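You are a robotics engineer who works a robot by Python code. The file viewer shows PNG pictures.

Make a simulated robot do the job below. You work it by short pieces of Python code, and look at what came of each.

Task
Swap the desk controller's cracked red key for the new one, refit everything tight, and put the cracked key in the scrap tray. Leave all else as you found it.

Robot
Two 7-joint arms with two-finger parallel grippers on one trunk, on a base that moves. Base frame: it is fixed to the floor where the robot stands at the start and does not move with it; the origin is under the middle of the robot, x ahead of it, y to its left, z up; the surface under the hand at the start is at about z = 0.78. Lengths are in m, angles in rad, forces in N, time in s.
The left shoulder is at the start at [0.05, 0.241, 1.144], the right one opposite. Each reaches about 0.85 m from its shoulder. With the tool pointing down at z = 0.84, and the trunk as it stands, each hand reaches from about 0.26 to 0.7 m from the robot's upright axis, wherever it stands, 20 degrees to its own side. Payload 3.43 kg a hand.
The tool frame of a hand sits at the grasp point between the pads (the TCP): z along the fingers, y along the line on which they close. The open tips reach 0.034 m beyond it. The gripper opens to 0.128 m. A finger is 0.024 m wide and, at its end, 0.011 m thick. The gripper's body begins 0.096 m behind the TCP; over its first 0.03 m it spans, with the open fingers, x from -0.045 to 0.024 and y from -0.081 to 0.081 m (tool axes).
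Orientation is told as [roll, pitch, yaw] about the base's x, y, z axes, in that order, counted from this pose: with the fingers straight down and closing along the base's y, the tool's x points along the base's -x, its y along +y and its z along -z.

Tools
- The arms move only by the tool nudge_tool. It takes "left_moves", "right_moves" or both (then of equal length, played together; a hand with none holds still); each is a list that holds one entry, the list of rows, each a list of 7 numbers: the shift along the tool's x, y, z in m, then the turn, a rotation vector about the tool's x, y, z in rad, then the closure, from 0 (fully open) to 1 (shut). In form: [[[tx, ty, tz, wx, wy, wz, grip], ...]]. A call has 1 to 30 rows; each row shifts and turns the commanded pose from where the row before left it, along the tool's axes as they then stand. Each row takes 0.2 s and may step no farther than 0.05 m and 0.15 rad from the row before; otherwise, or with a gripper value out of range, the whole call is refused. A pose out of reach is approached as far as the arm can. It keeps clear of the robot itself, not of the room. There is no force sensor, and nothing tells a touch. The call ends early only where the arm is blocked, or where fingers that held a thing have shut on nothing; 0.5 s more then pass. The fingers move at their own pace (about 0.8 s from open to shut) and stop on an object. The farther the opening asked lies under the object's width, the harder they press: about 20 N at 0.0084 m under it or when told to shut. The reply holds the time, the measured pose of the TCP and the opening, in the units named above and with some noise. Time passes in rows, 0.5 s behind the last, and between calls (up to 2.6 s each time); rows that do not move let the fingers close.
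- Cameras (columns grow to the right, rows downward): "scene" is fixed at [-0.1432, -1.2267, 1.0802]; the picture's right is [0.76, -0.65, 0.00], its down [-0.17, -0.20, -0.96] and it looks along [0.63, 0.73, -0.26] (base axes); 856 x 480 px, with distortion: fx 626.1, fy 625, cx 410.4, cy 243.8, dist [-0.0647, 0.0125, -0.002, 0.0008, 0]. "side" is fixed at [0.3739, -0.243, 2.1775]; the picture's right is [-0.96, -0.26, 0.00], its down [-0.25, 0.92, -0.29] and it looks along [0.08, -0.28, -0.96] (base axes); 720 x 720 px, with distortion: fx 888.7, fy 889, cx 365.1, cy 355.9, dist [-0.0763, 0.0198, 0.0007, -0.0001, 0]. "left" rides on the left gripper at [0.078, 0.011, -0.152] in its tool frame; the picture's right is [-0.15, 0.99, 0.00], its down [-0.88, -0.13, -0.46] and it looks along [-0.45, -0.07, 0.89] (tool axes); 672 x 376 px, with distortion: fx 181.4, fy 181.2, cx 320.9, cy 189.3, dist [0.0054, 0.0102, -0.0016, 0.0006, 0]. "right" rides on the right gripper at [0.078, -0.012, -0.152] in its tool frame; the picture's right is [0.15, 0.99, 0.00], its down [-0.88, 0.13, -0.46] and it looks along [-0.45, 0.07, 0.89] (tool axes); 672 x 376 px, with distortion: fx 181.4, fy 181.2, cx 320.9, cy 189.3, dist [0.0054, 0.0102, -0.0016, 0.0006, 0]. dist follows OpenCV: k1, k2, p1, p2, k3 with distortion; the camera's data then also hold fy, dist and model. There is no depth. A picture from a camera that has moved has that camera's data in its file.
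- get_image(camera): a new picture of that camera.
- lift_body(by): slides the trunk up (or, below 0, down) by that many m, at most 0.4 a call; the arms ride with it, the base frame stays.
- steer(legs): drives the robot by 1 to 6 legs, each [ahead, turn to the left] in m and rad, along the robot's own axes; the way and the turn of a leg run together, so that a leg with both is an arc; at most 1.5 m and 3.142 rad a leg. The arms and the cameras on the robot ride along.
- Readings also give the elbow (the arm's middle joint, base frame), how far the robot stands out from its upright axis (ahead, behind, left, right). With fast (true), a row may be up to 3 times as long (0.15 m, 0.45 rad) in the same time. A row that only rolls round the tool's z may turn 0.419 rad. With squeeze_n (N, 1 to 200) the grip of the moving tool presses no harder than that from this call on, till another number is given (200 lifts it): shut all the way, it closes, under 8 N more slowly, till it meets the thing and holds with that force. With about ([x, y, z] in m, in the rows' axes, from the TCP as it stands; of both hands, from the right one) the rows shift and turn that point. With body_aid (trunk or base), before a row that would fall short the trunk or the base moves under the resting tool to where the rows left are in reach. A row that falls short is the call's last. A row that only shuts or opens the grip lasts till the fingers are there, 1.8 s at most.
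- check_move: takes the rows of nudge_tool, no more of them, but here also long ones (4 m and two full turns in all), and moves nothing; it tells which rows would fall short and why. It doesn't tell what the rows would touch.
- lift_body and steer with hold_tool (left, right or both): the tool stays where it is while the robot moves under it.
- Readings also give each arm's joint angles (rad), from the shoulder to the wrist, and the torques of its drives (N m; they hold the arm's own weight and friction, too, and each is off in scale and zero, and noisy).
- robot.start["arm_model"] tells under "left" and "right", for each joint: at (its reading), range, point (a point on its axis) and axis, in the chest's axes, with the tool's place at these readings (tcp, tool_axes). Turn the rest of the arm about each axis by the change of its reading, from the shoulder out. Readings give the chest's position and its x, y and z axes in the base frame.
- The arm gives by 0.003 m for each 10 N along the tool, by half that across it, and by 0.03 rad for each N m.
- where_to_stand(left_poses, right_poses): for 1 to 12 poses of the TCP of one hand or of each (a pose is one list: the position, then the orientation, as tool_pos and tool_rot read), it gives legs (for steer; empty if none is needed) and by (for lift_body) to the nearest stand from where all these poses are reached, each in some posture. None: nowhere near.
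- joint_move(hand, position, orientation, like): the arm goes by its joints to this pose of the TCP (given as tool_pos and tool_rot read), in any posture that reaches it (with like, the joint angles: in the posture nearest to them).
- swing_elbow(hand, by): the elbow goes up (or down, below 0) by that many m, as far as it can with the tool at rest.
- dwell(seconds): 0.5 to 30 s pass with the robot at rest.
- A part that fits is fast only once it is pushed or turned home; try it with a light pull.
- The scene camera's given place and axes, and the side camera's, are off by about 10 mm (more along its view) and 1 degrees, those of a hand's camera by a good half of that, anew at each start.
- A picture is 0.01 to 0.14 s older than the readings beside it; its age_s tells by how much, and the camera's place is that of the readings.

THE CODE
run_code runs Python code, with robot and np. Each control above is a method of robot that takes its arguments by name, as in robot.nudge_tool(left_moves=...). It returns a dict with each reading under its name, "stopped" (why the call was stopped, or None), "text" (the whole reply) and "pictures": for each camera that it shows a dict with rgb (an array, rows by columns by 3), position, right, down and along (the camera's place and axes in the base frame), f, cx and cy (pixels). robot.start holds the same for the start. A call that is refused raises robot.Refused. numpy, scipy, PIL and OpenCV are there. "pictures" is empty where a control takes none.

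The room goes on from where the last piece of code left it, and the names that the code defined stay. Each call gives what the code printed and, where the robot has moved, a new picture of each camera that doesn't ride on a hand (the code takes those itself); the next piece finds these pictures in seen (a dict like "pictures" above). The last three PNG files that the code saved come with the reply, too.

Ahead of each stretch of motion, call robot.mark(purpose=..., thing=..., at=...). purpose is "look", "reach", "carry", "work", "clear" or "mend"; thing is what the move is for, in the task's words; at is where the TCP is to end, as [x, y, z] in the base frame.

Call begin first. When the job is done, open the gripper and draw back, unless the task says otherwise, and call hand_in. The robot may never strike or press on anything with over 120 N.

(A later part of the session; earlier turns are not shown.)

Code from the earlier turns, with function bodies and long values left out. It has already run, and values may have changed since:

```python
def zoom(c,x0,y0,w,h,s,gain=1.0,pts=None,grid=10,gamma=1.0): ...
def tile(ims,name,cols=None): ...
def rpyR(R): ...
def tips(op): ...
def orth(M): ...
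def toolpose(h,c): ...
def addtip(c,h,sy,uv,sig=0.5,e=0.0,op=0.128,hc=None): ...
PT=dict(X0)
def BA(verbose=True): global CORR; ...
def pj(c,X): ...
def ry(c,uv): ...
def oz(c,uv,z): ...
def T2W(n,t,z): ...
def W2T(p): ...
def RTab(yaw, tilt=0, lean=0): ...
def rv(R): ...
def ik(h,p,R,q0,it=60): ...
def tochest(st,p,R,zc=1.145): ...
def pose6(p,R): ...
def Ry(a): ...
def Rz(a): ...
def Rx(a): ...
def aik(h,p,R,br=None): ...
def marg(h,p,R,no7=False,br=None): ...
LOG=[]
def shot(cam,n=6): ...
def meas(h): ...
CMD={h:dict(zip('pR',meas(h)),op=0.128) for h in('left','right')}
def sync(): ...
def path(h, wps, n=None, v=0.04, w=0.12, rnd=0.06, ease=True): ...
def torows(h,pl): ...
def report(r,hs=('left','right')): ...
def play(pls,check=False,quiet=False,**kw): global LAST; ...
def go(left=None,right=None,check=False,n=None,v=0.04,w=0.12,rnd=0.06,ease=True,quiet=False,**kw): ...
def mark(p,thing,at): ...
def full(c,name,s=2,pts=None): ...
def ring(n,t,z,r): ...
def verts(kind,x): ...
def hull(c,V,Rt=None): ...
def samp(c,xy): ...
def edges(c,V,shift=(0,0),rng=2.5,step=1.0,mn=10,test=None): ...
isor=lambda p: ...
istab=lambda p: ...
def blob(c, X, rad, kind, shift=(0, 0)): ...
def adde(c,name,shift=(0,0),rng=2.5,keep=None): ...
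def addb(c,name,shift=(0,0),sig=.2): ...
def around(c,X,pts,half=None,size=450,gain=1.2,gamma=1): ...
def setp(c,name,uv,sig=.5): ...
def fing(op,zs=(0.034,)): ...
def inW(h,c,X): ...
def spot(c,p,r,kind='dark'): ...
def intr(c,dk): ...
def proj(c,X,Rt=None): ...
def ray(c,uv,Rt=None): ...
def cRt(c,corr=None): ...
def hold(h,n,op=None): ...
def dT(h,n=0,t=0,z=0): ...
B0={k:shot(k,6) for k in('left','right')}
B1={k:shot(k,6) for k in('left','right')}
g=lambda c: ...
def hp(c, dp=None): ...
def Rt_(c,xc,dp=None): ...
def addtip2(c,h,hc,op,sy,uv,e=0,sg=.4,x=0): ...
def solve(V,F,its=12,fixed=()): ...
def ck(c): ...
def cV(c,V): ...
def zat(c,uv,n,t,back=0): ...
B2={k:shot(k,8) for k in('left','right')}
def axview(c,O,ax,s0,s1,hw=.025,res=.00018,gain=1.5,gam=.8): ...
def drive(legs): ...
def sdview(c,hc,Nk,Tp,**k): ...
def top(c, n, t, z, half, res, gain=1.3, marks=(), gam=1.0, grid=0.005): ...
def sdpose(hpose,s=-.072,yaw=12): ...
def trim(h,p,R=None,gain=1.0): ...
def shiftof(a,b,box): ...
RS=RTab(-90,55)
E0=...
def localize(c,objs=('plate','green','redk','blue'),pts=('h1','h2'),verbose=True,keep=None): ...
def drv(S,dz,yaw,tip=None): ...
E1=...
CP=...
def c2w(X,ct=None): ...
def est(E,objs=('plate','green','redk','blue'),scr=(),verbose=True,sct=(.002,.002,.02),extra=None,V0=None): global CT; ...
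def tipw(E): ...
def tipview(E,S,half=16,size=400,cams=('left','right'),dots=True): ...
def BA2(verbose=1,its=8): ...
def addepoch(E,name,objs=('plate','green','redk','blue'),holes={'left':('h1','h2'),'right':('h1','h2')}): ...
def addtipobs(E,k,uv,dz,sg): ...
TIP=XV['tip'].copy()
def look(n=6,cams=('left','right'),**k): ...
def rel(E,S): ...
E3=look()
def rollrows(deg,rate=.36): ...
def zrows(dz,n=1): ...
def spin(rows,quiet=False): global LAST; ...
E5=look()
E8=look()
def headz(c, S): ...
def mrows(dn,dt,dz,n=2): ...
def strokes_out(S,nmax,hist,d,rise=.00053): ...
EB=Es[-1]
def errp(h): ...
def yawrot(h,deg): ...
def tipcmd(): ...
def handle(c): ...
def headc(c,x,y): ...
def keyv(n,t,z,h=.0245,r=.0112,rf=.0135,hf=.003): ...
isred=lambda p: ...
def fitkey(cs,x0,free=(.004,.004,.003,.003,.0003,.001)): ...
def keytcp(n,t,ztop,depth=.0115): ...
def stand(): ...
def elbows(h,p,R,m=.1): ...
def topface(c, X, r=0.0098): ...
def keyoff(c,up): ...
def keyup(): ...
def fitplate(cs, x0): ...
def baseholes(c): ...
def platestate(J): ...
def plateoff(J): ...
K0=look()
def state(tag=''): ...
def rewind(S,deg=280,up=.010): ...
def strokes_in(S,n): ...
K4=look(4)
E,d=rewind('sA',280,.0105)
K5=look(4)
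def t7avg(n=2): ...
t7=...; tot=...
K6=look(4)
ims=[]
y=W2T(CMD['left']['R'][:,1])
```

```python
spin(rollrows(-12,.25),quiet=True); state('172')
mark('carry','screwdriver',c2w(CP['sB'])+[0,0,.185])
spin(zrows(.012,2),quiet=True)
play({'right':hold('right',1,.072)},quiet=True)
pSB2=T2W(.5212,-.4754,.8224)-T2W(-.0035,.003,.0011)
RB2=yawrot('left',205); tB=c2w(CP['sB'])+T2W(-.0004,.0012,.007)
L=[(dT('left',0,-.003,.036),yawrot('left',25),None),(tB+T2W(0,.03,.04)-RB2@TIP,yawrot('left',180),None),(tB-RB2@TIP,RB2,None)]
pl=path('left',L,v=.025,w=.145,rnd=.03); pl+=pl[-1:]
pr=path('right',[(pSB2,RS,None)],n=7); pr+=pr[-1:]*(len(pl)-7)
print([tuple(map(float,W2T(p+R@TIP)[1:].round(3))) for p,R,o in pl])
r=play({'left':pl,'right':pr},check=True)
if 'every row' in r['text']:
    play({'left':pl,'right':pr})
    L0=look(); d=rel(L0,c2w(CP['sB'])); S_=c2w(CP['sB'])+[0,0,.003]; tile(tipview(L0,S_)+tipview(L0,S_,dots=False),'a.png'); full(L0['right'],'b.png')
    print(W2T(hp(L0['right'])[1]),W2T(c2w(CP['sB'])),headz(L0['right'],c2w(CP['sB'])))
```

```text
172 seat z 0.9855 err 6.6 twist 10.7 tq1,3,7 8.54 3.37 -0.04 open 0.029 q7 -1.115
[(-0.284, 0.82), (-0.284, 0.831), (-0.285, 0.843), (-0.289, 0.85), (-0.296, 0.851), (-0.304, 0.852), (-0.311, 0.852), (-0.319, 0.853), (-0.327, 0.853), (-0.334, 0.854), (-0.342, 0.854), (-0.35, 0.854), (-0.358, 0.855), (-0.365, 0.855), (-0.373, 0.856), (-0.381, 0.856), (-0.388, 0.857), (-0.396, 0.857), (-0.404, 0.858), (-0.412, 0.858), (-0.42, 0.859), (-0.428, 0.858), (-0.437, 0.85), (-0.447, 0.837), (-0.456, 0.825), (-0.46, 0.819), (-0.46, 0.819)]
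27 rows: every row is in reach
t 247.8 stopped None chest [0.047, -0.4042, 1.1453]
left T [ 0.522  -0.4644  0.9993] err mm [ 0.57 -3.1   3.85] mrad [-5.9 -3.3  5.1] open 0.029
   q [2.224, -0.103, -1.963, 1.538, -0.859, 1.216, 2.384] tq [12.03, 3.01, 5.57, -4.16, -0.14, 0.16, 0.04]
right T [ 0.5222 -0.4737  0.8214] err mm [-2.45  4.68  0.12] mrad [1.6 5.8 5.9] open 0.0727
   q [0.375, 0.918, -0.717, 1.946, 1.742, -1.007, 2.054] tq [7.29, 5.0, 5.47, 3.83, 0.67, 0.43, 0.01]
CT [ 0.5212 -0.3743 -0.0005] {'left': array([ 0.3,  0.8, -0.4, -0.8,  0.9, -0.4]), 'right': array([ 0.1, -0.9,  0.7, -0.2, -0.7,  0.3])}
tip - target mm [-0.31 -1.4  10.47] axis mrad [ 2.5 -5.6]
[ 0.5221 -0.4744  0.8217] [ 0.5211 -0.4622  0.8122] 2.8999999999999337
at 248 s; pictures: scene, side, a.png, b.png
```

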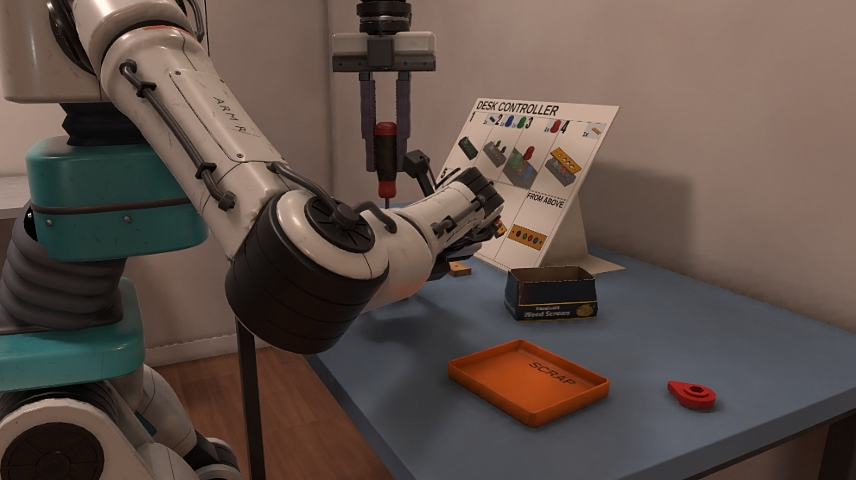

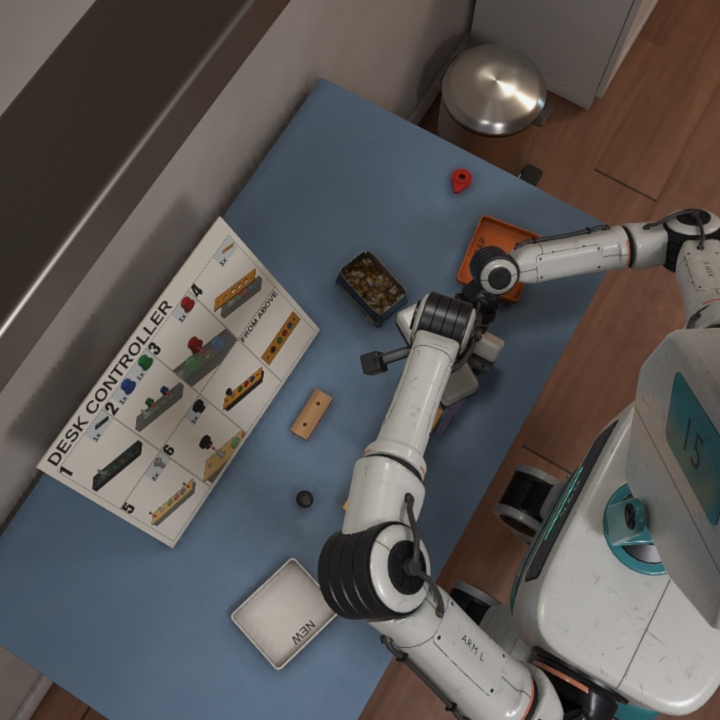

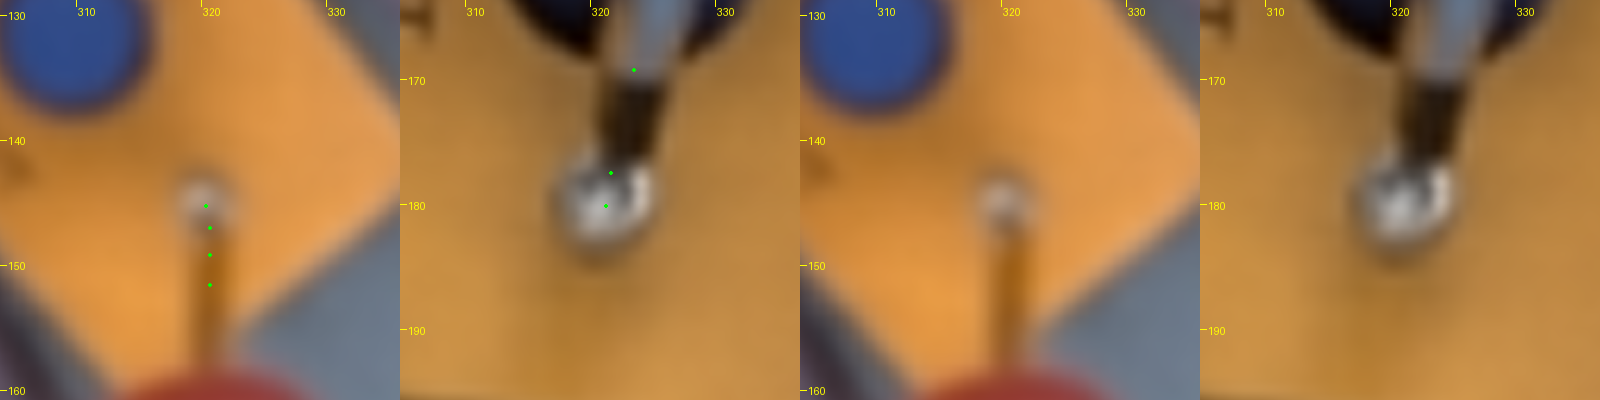

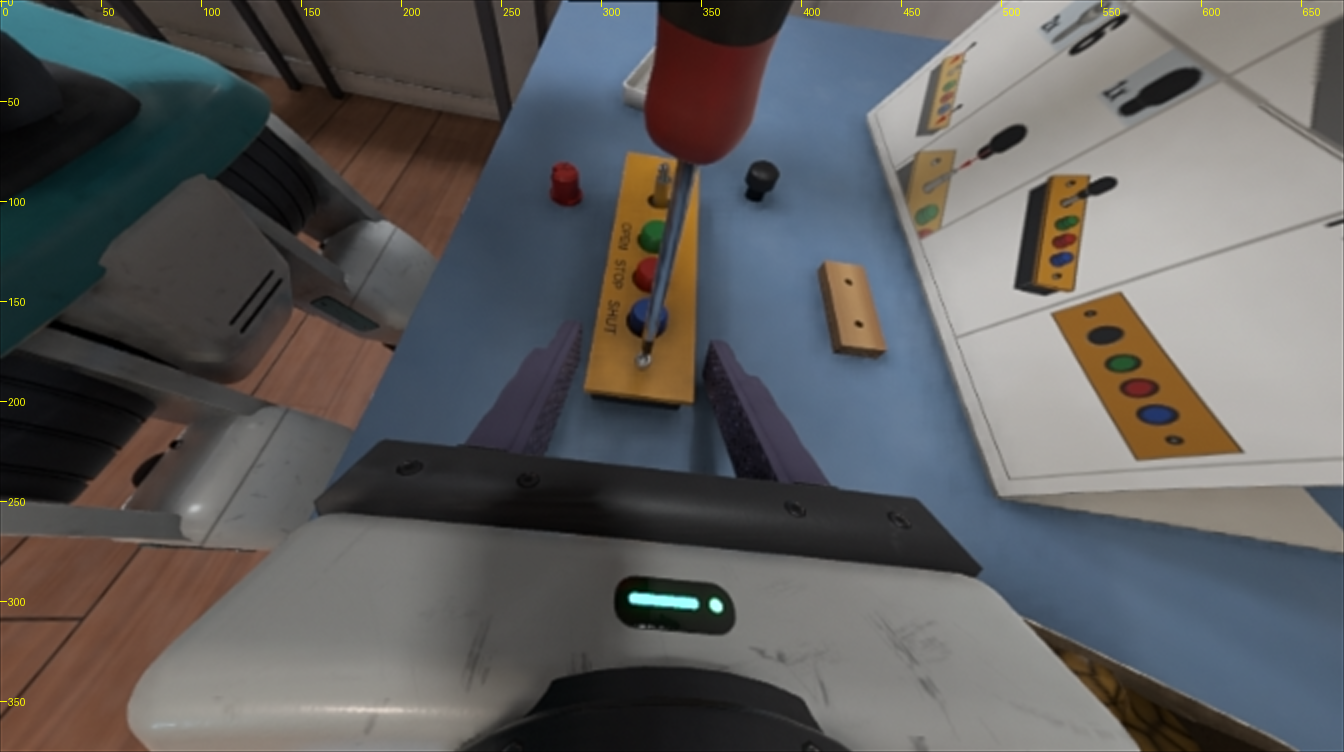

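```python
mark('reach','screw',dT('left',0,.001,-.004))
pl=path('left',[(dT('left',-.0003,.0010,-.0035),None,None)],n=2); pl+=pl[-1:]*2
pr=[(dT('right',-.0003),CMD['right']['R'],.045)]*4
play({'left':pl,'right':pr})
L1=look(); d=rel(L1,c2w(CP['sB'])); S_=c2w(CP['sB'])+[0,0,.003]; tile(tipview(L1,S_)+tipview(L1,S_,dots=False),'a.png')
tile([zoom(E_['left'],290,150,62,80,5,1.6) for E_ in(E5,K0,K6,L0,L1)],'b.png')
```

```text
t 248.7 stopped None chest [0.0469, -0.4042, 1.1453]
left T [ 0.5205 -0.4616  0.9966] err mm [-0.64 -1.29  4.62] mrad [-6.3 -4.3  3.6] open 0.029
   q [2.22, -0.098, -1.969, 1.546, -0.864, 1.21, 2.384] tq [12.17, 2.73, 5.2, -4.06, -0.11, 0.12, 0.08]
right T [ 0.5218 -0.4746  0.8217] err mm [-2.65  3.83  0.36] mrad [2.4 7.7 6.7] open 0.0576
   q [0.374, 0.922, -0.716, 1.948, 1.747, -1.007, 2.053] tq [7.49, 4.81, 5.29, 3.45, 0.49, 0.38, -0.01]
CT [ 0.5212 -0.3742  0.0014] {'left': array([-0. ,  0. , -0.7,  0.3,  0.2, -0.3]), 'right': array([ 0.1, -1. ,  0.5, -0.2, -1. ,  0.3])}
tip - target mm [-0.62  0.45  7.86] axis mrad [ 4.3 -6.4]
at 249 s; pictures: scene, side, a.png, b.png
```

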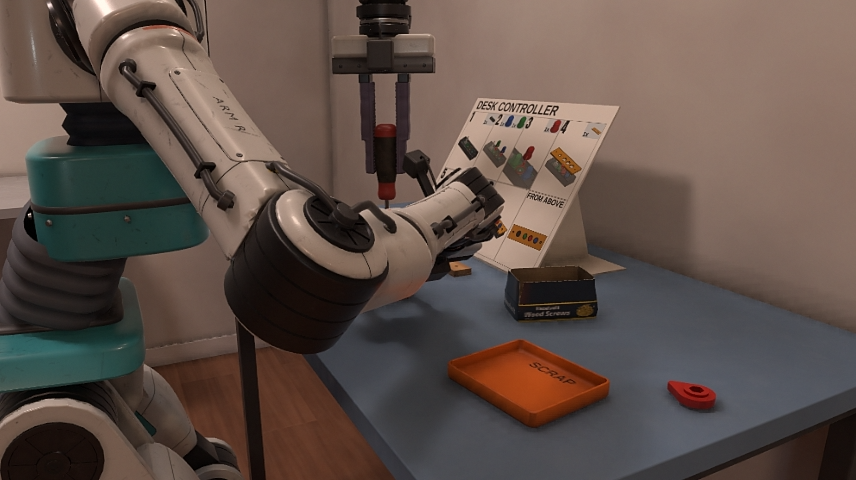

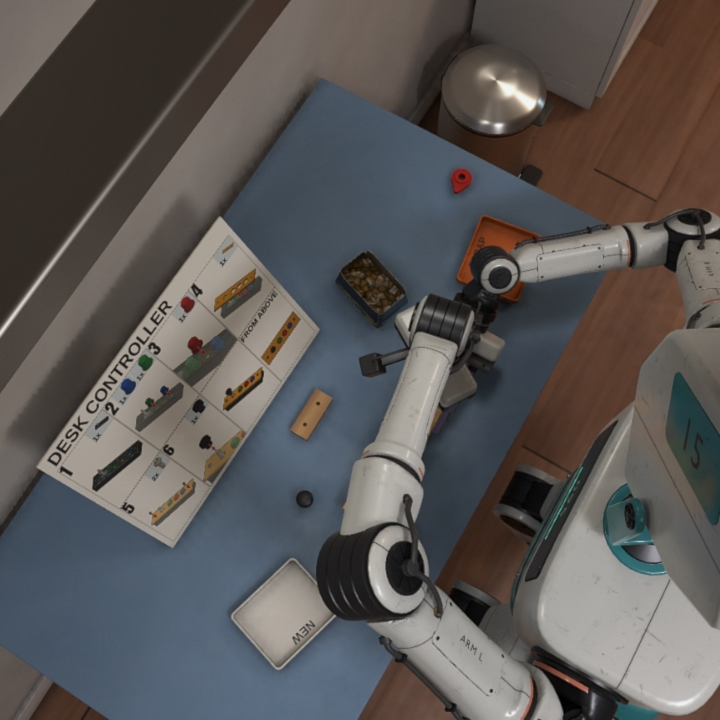

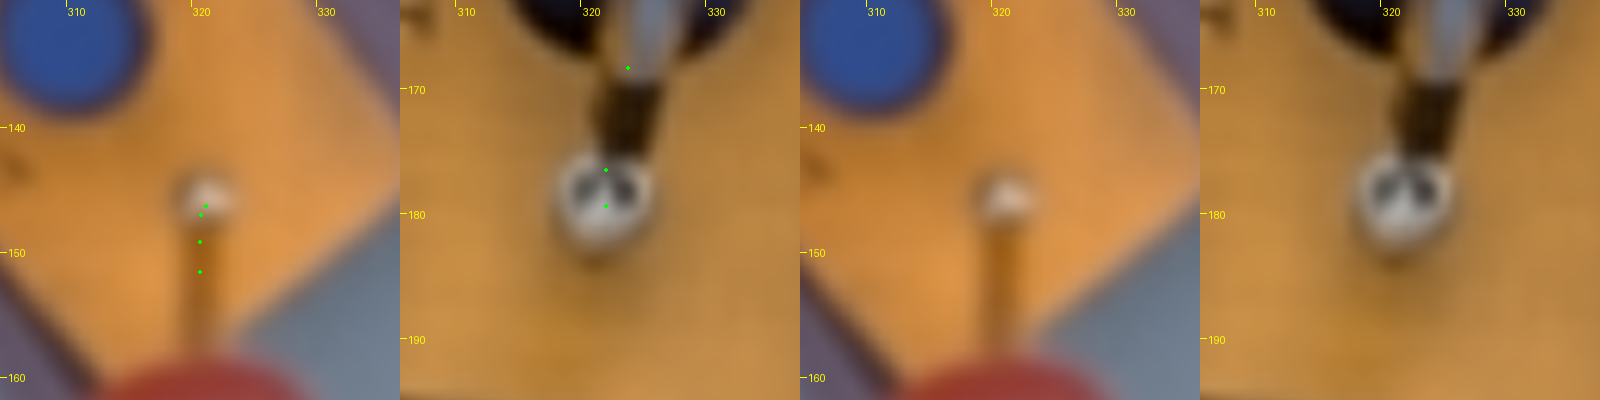

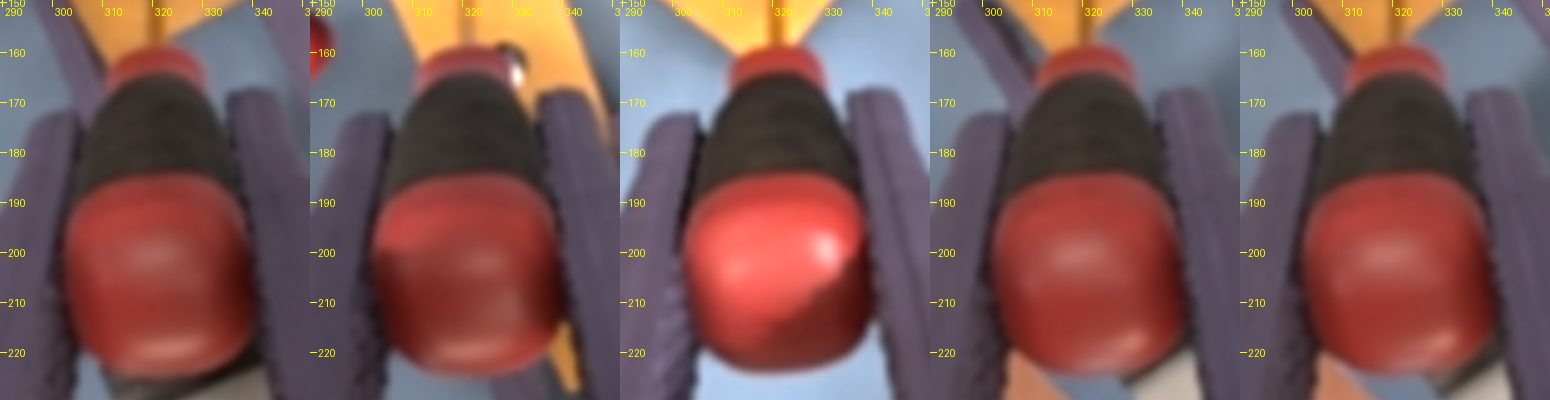

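```python
mark('work','screw',dT('left',0,0,-.006))
spin(mrows(0,-.0002,-.0082,3))
L2=look(4); d=rel(L2,c2w(CP['sB']))
if d[2]<.0018 and np.hypot(*d[:2])<.0013:
    spin(zrows(-.0014)+rollrows(-280,.3),quiet=True); state('1')
    E,d=rewind('sB'); print('head',headz(L1['right'],c2w(CP['sB'])),headz(E['right'],c2w(CP['sB'])))
    tile([zoom(E_['right'],311,166,20,20,20,1.5) for E_ in [L1,L2,E]],'a.png')
else: tile(tipview(L2,S_)+tipview(L2,S_,dots=False),'a.png')
```

```text
t 249.6 stopped None chest [0.0465, -0.4039, 1.1455]
left T [ 0.5213 -0.4636  0.9892] err mm [ 0.19 -3.01  5.47] mrad [-4.1 -4.7  3. ] open 0.029
   q [2.21, -0.105, -1.977, 1.548, -0.871, 1.197, 2.388] tq [9.9, 1.86, 3.53, -2.45, -0.35, -0.21, 0.06]
CT [ 0.5214 -0.3741  0.0015] {'left': array([ 0.7,  0.5, -0.2, -0.6,  1.2,  0. ]), 'right': array([ 0.3, -0.7,  0.6, -0.1, -0.8,  0.2])}
tip - target mm [-0.87 -0.02  0.79] axis mrad [ 4.2 -3.4]
1 seat z 0.9880 err 5.6 twist 2.1 tq1,3,7 11.88 5.06 0.13 open 0.029 q7 -2.3
tip - target mm [0.14 0.61 7.01] axis mrad [ 0.8 -4.5]
head 2.8999999999999337 2.8999999999999337
at 258 s; pictures: scene, side, a.png
```

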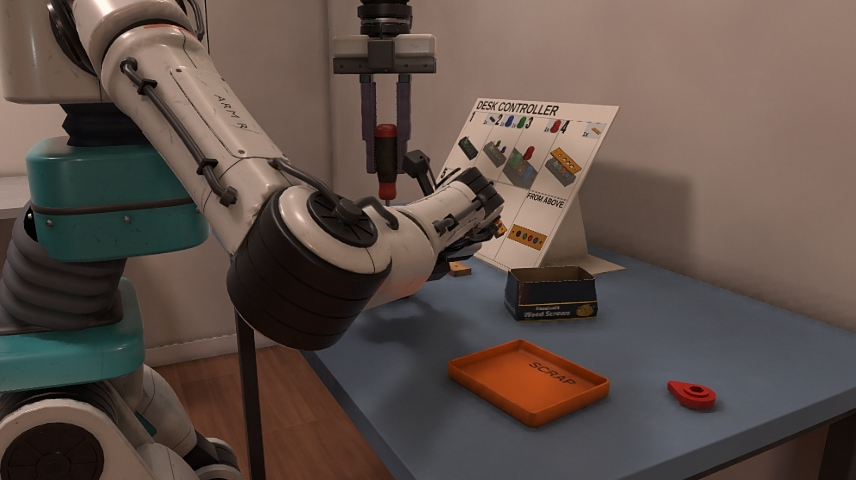

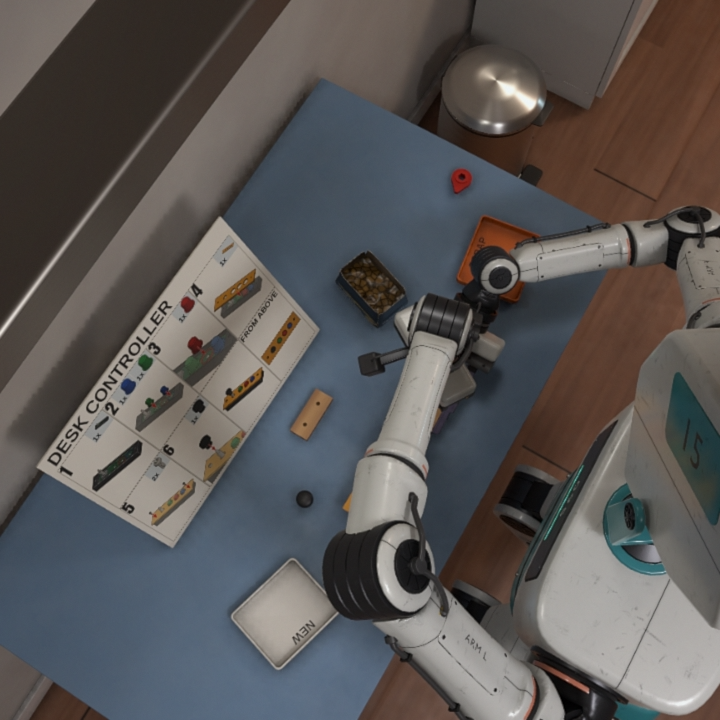

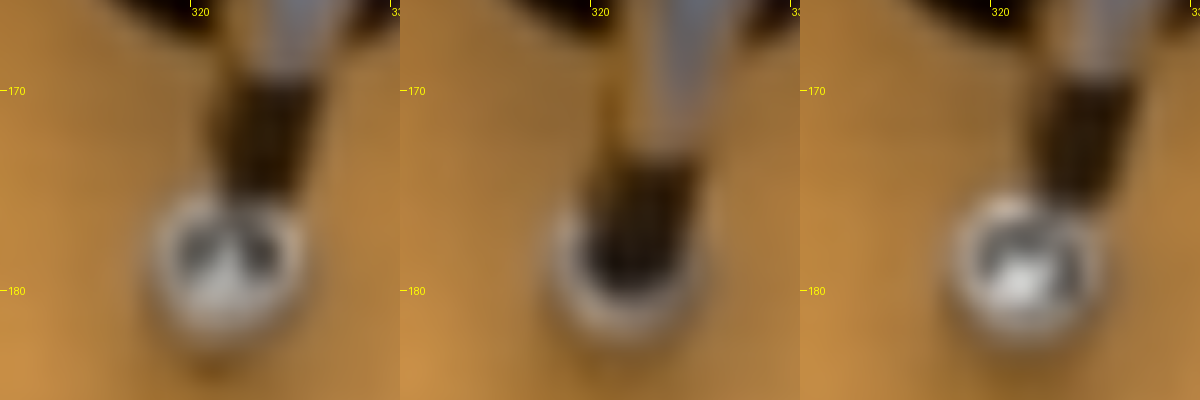

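```python
Es=[E]
for i in range(3):
    spin(mrows(-.4*(d[0]+.0006),-.35*d[1],-.0107)+rollrows(-280),quiet=True); z,t7=state(str(i+2))
    if LAST['stopped'] or t7<-.05: break
    E,d=rewind('sB'); Es.append(E); print('   head',round(headz(E['right'],c2w(CP['sB'])),2))
    if np.hypot(*d[:2])>.0025: break
tile([zoom(E_['right'],311,166,20,20,18,1.5) for E_ in Es],'a.png')
```

```text
2 seat z 0.9873 err 5.6 twist 6.2 tq1,3,7 10.99 5.93 0.03 open 0.029 q7 -2.292
tip - target mm [-0.84  0.43  7.  ] axis mrad [-1.3 -3.6]
   head 2.1
3 seat z 0.9872 err 6.2 twist 6.7 tq1,3,7 12.06 5.45 0.16 open 0.029 q7 -2.293
tip - target mm [ 0.85 -0.32  5.94] axis mrad [ 5.9 -8.9]
   head 1.9
4 seat z 0.9862 err 5.9 twist 1.9 tq1,3,7 11.53 5.33 0.16 open 0.029 q7 -2.295
tip - target mm [-0.55 -0.01  4.72] axis mrad [ 3.6 -7.3]
   head 1.0
at 280 s; pictures: scene, side, a.png
```

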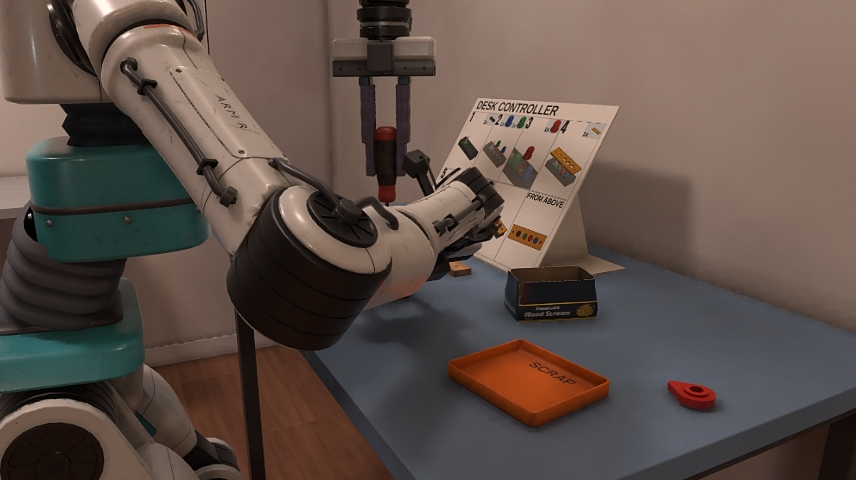

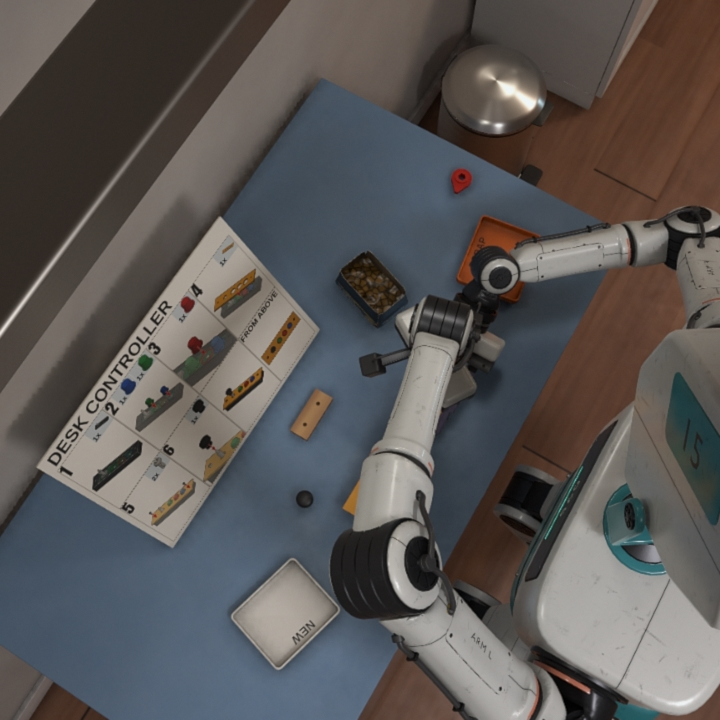

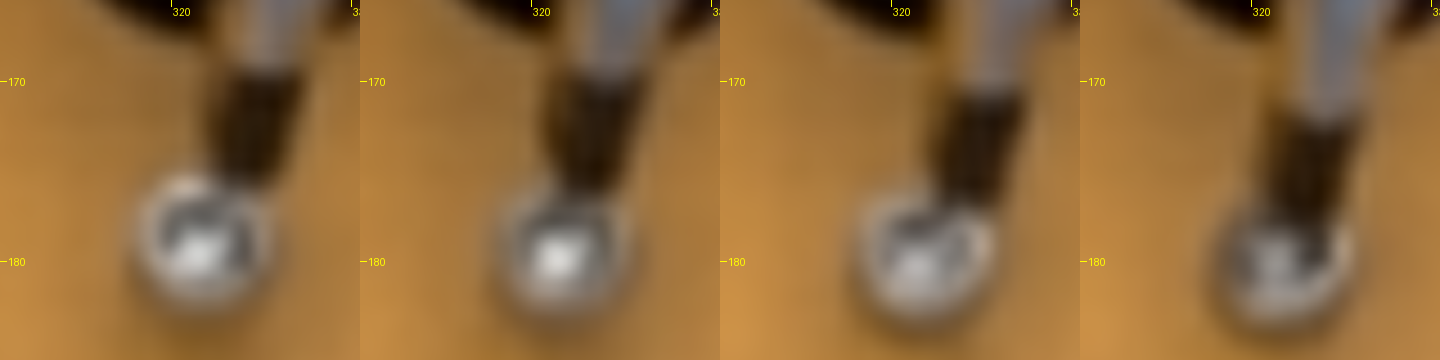

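```python
spin(mrows(-.4*(d[0]+.0008),-.35*d[1],-.0110)+rollrows(-280),quiet=True); z,t7=state('5')
if t7>-.03:
    E,d=rewind('sB',190,.0105); print('   head',round(headz(E['right'],c2w(CP['sB'])),2))
    spin(mrows(-.4*(d[0]+.0004),-.35*d[1],-.0113)+rollrows(-100,.3),quiet=True); z,t7=state('100'); tot=100
    while t7>-.02 and tot<190 and not LAST['stopped']:
        spin(rollrows(-35,.25),quiet=True); tot+=35; z,t7=state(str(tot))
L3=look(4); rel(L3,c2w(CP['sB'])); print('   head',round(headz(L3['right'],c2w(CP['sB'])),2))
tile([zoom(E_['right'],311,166,20,20,18,1.5) for E_ in [E3,E,L3]],'a.png')
```

```text
5 seat z 0.9858 err 6.6 twist 6.0 tq1,3,7 11.52 5.34 0.13 open 0.029 q7 -2.3
tip - target mm [-1.55 -0.78  4.84] axis mrad [  1.8 -12.3]
   head 0.5
100 seat z 0.9866 err 8.1 twist 3.0 tq1,3,7 10.34 4.74 0.02 open 0.029 q7 -0.752
135 seat z 0.9845 err 6.0 twist 7.9 tq1,3,7 9.97 4.45 0.06 open 0.029 q7 -1.347
170 seat z 0.9861 err 7.6 twist 8.4 tq1,3,7 10.34 4.58 -0.01 open 0.029 q7 -1.951
205 seat z 0.9861 err 7.6 twist 6.4 tq1,3,7 10.94 4.98 -0.12 open 0.029 q7 -2.555
CT [ 0.5215 -0.3739 -0.0019] {'left': array([-0.3,  0.3,  0.3, -0. , -0. , -0.1]), 'right': array([-0. , -0.3, -0.2, -0.4, -0.6,  0. ])}
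tip - target mm [-0.26 -0.36 -2.47] axis mrad [  4.5 -10.4]
   head 0.1
at 292 s; pictures: scene, side, a.png
```

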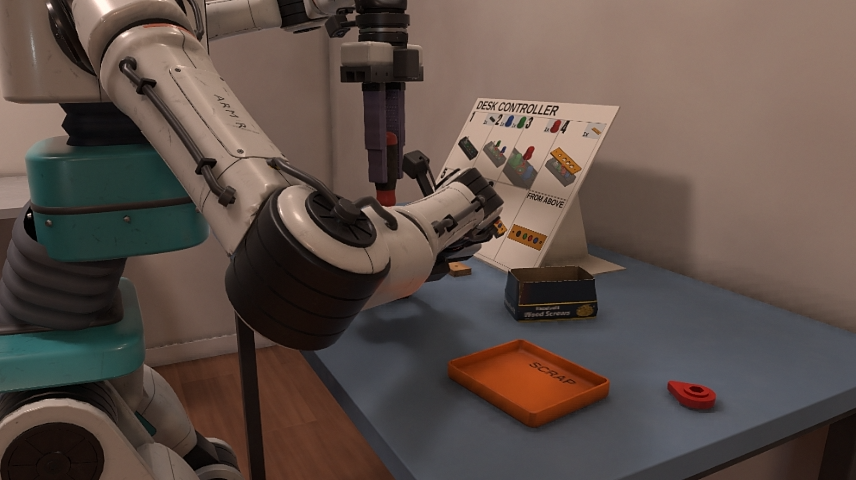

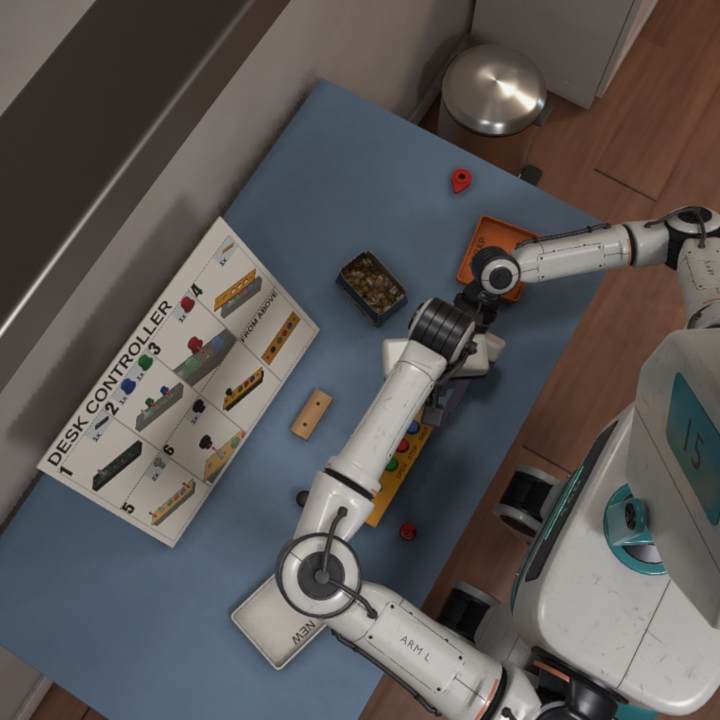

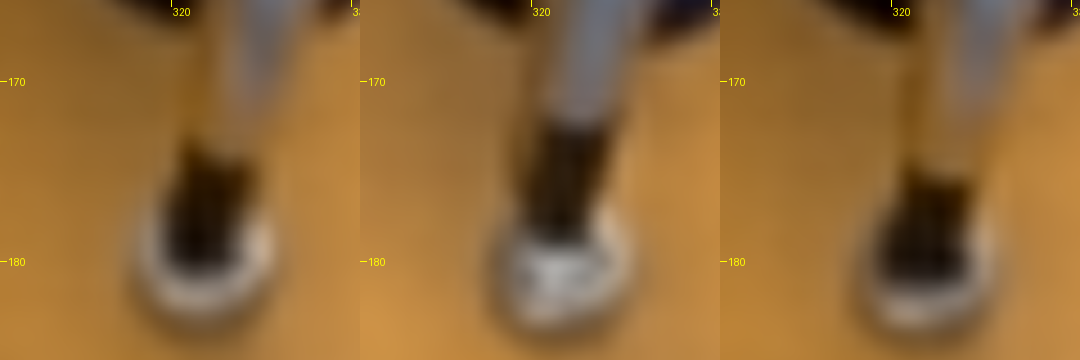

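```python
import inspect
mark('work','near screw of the cover plate',CMD['left']['p'])
for k in range(2):
    spin(rollrows(-9,.2),quiet=True); tot+=9; z,tq=state('tot %d'%tot)
    if tq<-0.19: break
print(LAST["left joints allow a turn about the tool's z of"])
E=look(4,verbose=0); S=c2w(CP['sB']); rel(E,S)
tile(tipview(E,S,dots=False)+tipview(E,c2w(CP['sA']),dots=False),'a.png',2)
```

```text
tot 214 seat z 0.9859 err 7.5 twist 8.9 tq1,3,7 9.89 4.52 -0.15 open 0.029 q7 -2.716
tot 223 seat z 0.9857 err 7.2 twist 15.0 tq1,3,7 10.87 3.95 -0.18 open 0.029 q7 -2.857
[0.0, -6.283]
tip - target mm [-0.33 -0.18 -3.  ] axis mrad [ 6.6 -9.3]
at 294 s; pictures: scene, side, a.png
```

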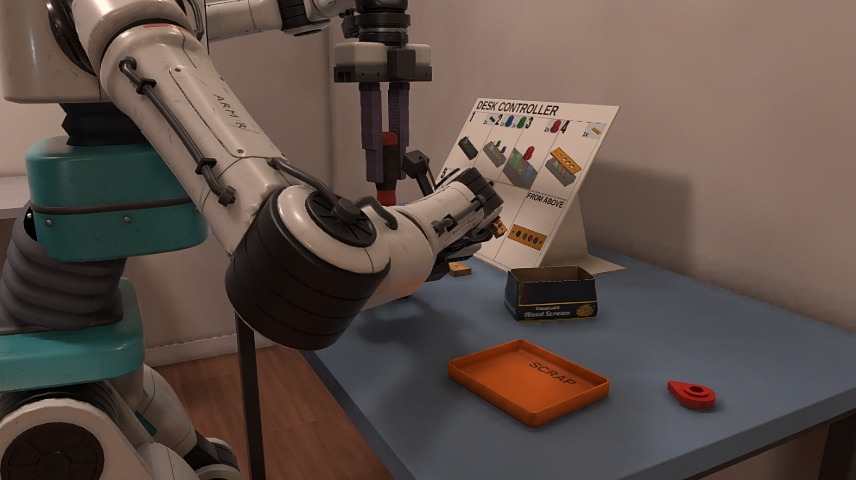

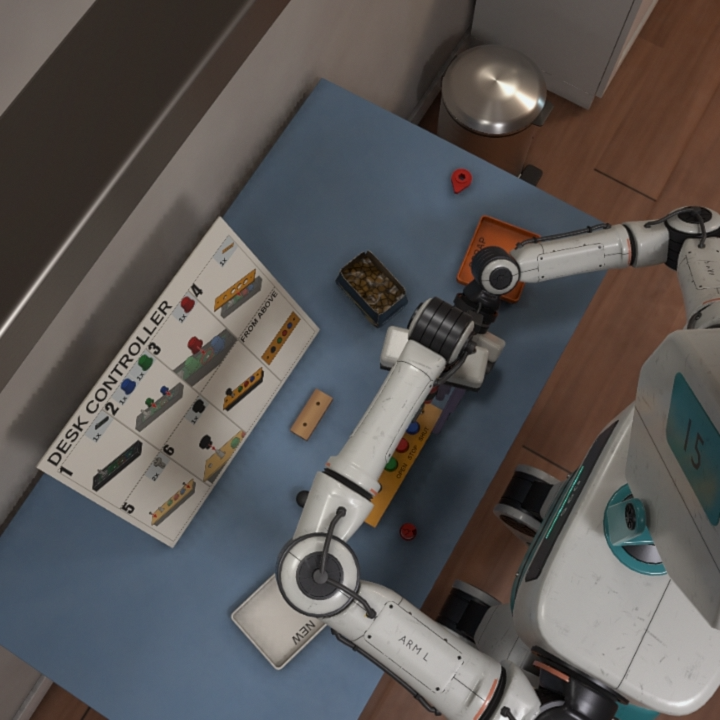

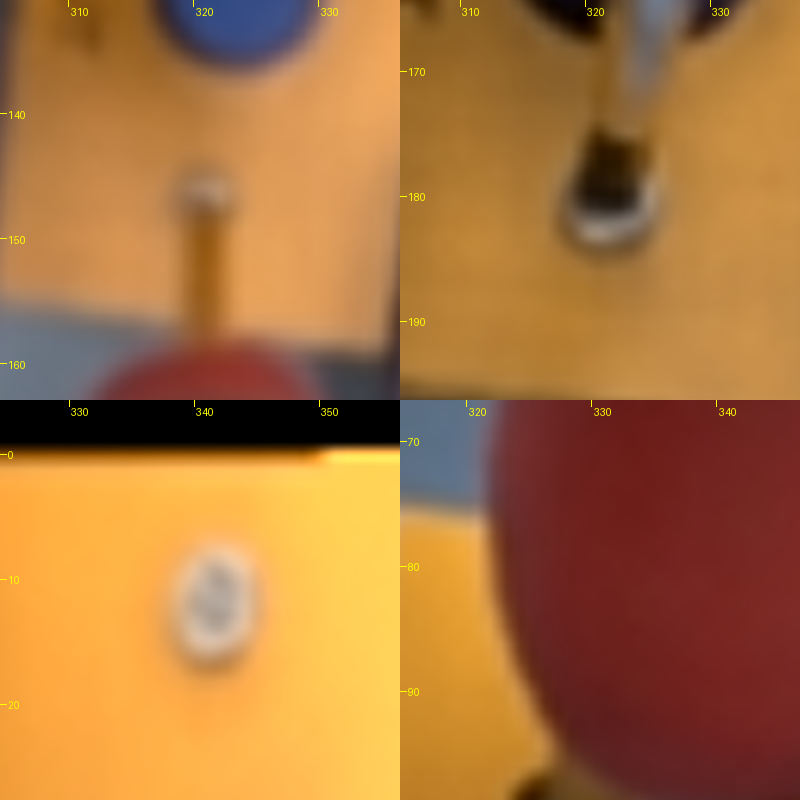

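```python
import linecache
ks=[k for k in linecache.cache if k.startswith('<')]
print(ks[-20:])
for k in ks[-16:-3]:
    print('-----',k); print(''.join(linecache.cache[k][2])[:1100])
def yawof(R):
    y=W2T(R[:,1]); return np.degrees(np.arctan2(-y[0],y[1]))
for l in LOG[-14:]: print(l[0],W2T(l[1]).round(4),round(yawof(l[2]),1))
print(yawof(CMD['left']['R']))
```

```text
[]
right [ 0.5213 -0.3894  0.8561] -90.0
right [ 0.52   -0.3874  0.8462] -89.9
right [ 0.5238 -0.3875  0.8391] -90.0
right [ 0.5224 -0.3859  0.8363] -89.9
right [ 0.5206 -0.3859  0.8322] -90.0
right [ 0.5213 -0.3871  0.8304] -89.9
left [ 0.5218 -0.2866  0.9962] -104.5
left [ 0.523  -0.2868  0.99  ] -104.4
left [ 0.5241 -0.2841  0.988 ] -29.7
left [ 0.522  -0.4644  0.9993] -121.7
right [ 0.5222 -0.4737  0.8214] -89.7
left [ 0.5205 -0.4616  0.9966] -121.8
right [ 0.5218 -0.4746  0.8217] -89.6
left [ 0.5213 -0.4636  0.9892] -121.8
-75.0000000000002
at 294 s; pictures: none, as the robot has not moved
```

```python
B_END=dict(p=CMD['left']['p'].copy(),R=CMD['left']['R'].copy())
SA=c2w(CP['sA']); SB=c2w(CP['sB'])
tipcmd=CMD['left']['p']+CMD['left']['R']@TIP
print(W2T(tipcmd-SB), W2T(SA),W2T(SB))
mark('reach','far screw of the cover plate',SA+[0,0,.185])
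spin(zrows(.014,2),quiet=True)
RA2=yawrot('left',118); tA=SA+T2W(*W2T(tipcmd-SB)[:2],0.0035)
R1=yawrot('left',15); R2=yawrot('left',108)
L=[(dT('left',0,.008,.03),R1,None),(tA+T2W(0,-.008,.036)-R2@TIP,R2,None),(tA-RA2@TIP,RA2,None)]
pl=path('left',L,v=.025,w=.14,rnd=.03); pl+=pl[-1:]
print([tuple(map(float,W2T(p+R@TIP)[1:].round(3))) for p,R,o in pl])
r=play({'left':pl},check=True)
if 'every row' in r['text']:
    play({'left':pl})
    M0=look(); d=rel(M0,c2w(CP['sA'])); S_=c2w(CP['sA']); tile(tipview(M0,S_,cams=('left',))+tipview(M0,S_,cams=('left',),dots=False)+tipview(M0,c2w(CP['sB']),cams=('right',),dots=False),'a.png',3); full(M0['left'],'b.png')
    print('head B',headz(M0['right'],c2w(CP['sB'])))
```

```text
[-0.0011  0.0023 -0.01  ] [ 0.5215 -0.2861  0.8122] [ 0.5209 -0.4619  0.8122]
[(-0.458, 0.823), (-0.454, 0.837), (-0.447, 0.846), (-0.434, 0.847), (-0.421, 0.847), (-0.408, 0.848), (-0.395, 0.848), (-0.382, 0.849), (-0.368, 0.849), (-0.355, 0.85), (-0.342, 0.85), (-0.329, 0.85), (-0.316, 0.851), (-0.302, 0.851), (-0.291, 0.846), (-0.286, 0.826), (-0.284, 0.816), (-0.284, 0.816)]
18 rows: every row is in reach
t 298.6 stopped None chest [0.0462, -0.4034, 1.1445]
left T [ 0.5189 -0.2851  0.9955] err mm [-0.87 -2.39  3.52] mrad [-2.1 -4.1  3.5] open 0.029
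   q [1.953, 0.541, -1.698, 1.998, -1.246, 1.499, -0.97] tq [12.78, -1.62, 6.7, -1.99, -0.05, 0.13, 0.15]
CT [ 0.5218 -0.374  -0.0006] {'left': array([-0.4,  0.2, -1.9, -0.7, -0.9, -0.1]), 'right': array([-0.7, -0.3,  1. ,  0.3, -0.6, -0.7])}
tip - target mm [-2.32 -1.45  6.93] axis mrad [ 3.9 -2.5]
head B 0.29999999999994964
at 299 s; pictures: scene, side, a.png, b.png
```

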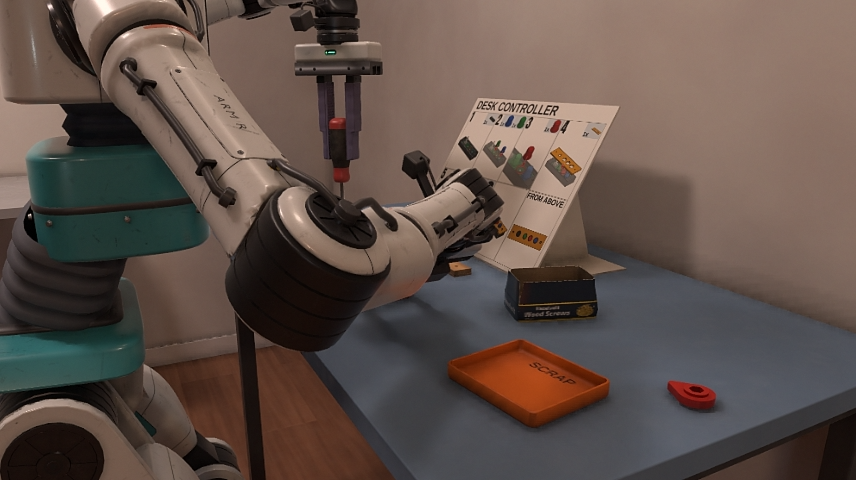

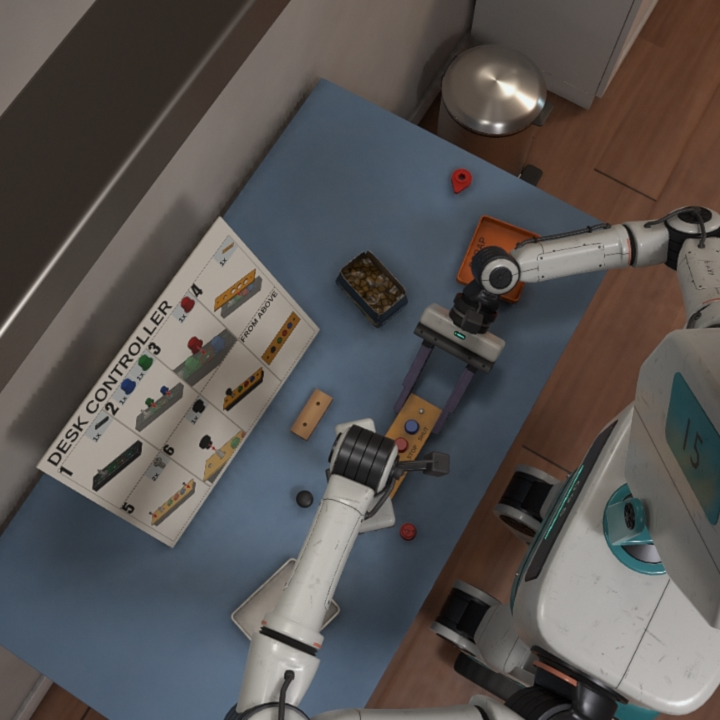

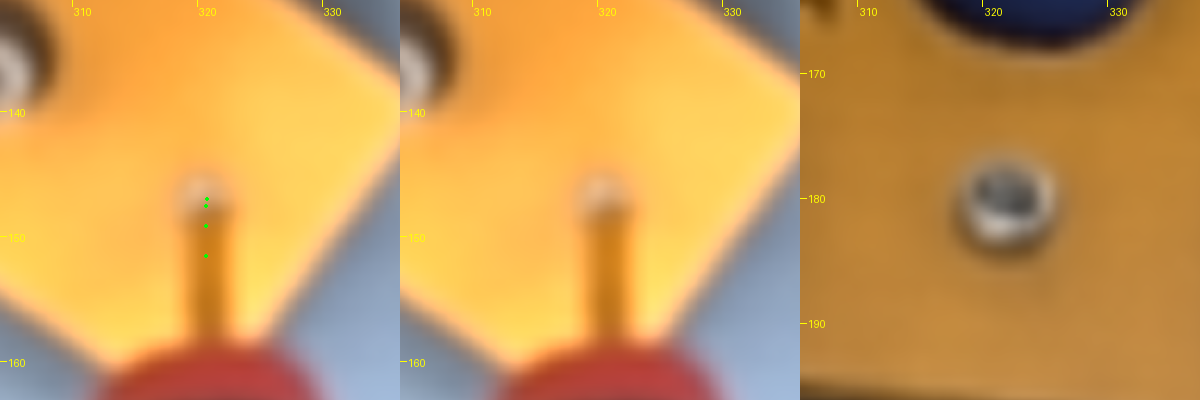

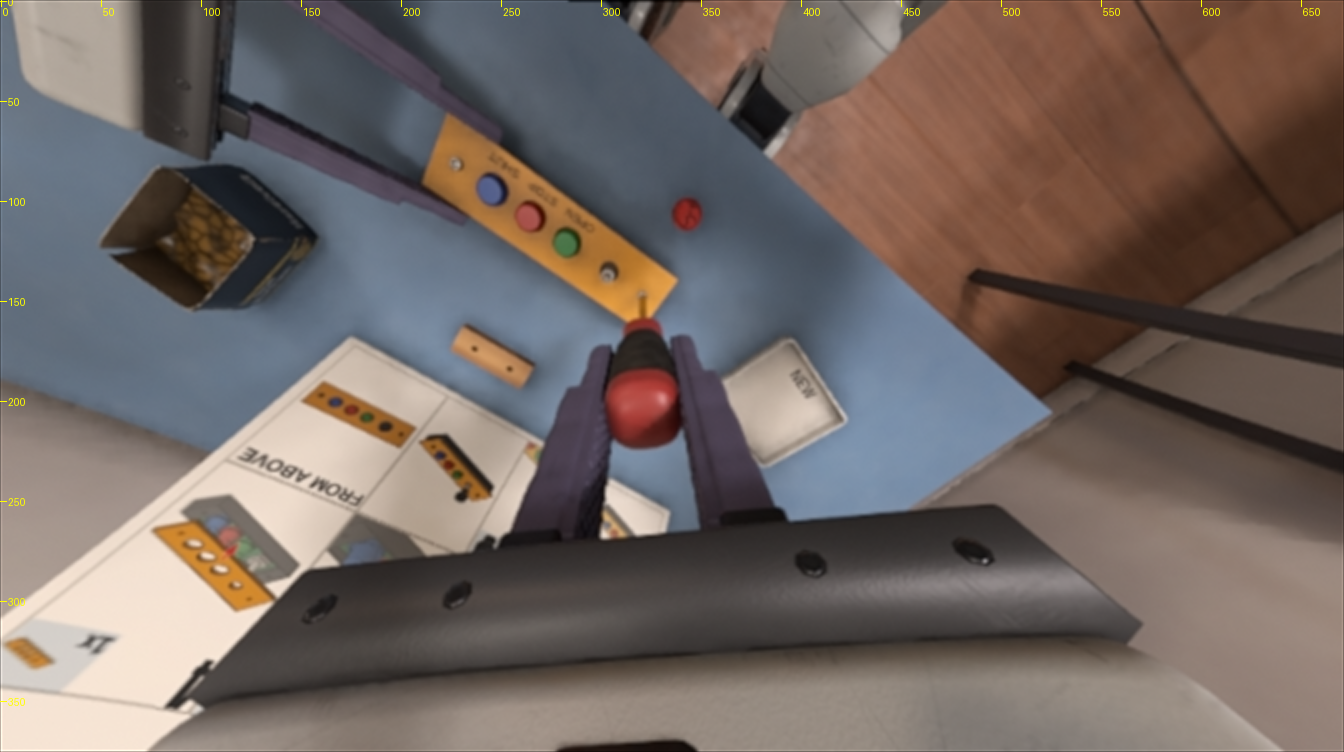

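```python
mark('work','far screw of the cover plate',c2w(CP['sA'])+[0,0,.1735])
spin(mrows(.0021,.0011,-.0105,3),quiet=True)
M1=look(4); d=rel(M1,c2w(CP['sA'])); state('in')
if d[2]<-.0008 and np.hypot(*d[:2])<.0014:
    spin(zrows(-.003)+rollrows(-8,.2),quiet=True); tot=8; z,tq=state('8')
    while tq>-.15 and tot<24:
        spin(rollrows(-8,.2),quiet=True); tot+=8; z,tq=state(str(tot))
M2=look(4); d=rel(M2,c2w(CP['sA']))
tile(tipview(M1,S_,cams=('left',),dots=False)+tipview(M2,S_,cams=('left',),dots=False),'a.png',2)
```

```text
CT [ 0.522  -0.3736 -0.0024] {'left': array([-0.4,  0.3, -0.8, -0.8, -0.7,  0.2]), 'right': array([-0.8,  0.2,  0.1,  0.5, -0.1, -0.7])}
tip - target mm [ 0.85 -0.08 -2.43] axis mrad [ 8.9 -8.4]
in seat z 0.9859 err 4.4 twist 1.7 tq1,3,7 11.19 5.5 0.2 open 0.029 q7 -0.974
8 seat z 0.9856 err 7.1 twist 9.6 tq1,3,7 8.69 3.54 0.06 open 0.029 q7 -1.115
16 seat z 0.9850 err 6.6 twist 6.8 tq1,3,7 9.85 3.71 -0.01 open 0.029 q7 -1.253
24 seat z 0.9853 err 6.8 twist 6.1 tq1,3,7 9.42 3.53 -0.05 open 0.029 q7 -1.391
CT [ 0.522  -0.3734 -0.0036] {'left': array([-0.3, -0.5, -0.1,  0.6, -0.7,  0.1]), 'right': array([-0.2, -0.4, -0.5,  1.2, -0.4,  0.3])}
tip - target mm [ 0.7   0.01 -3.  ] axis mrad [  5.4 -20.5]
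at 302 s; pictures: scene, side, a.png
```

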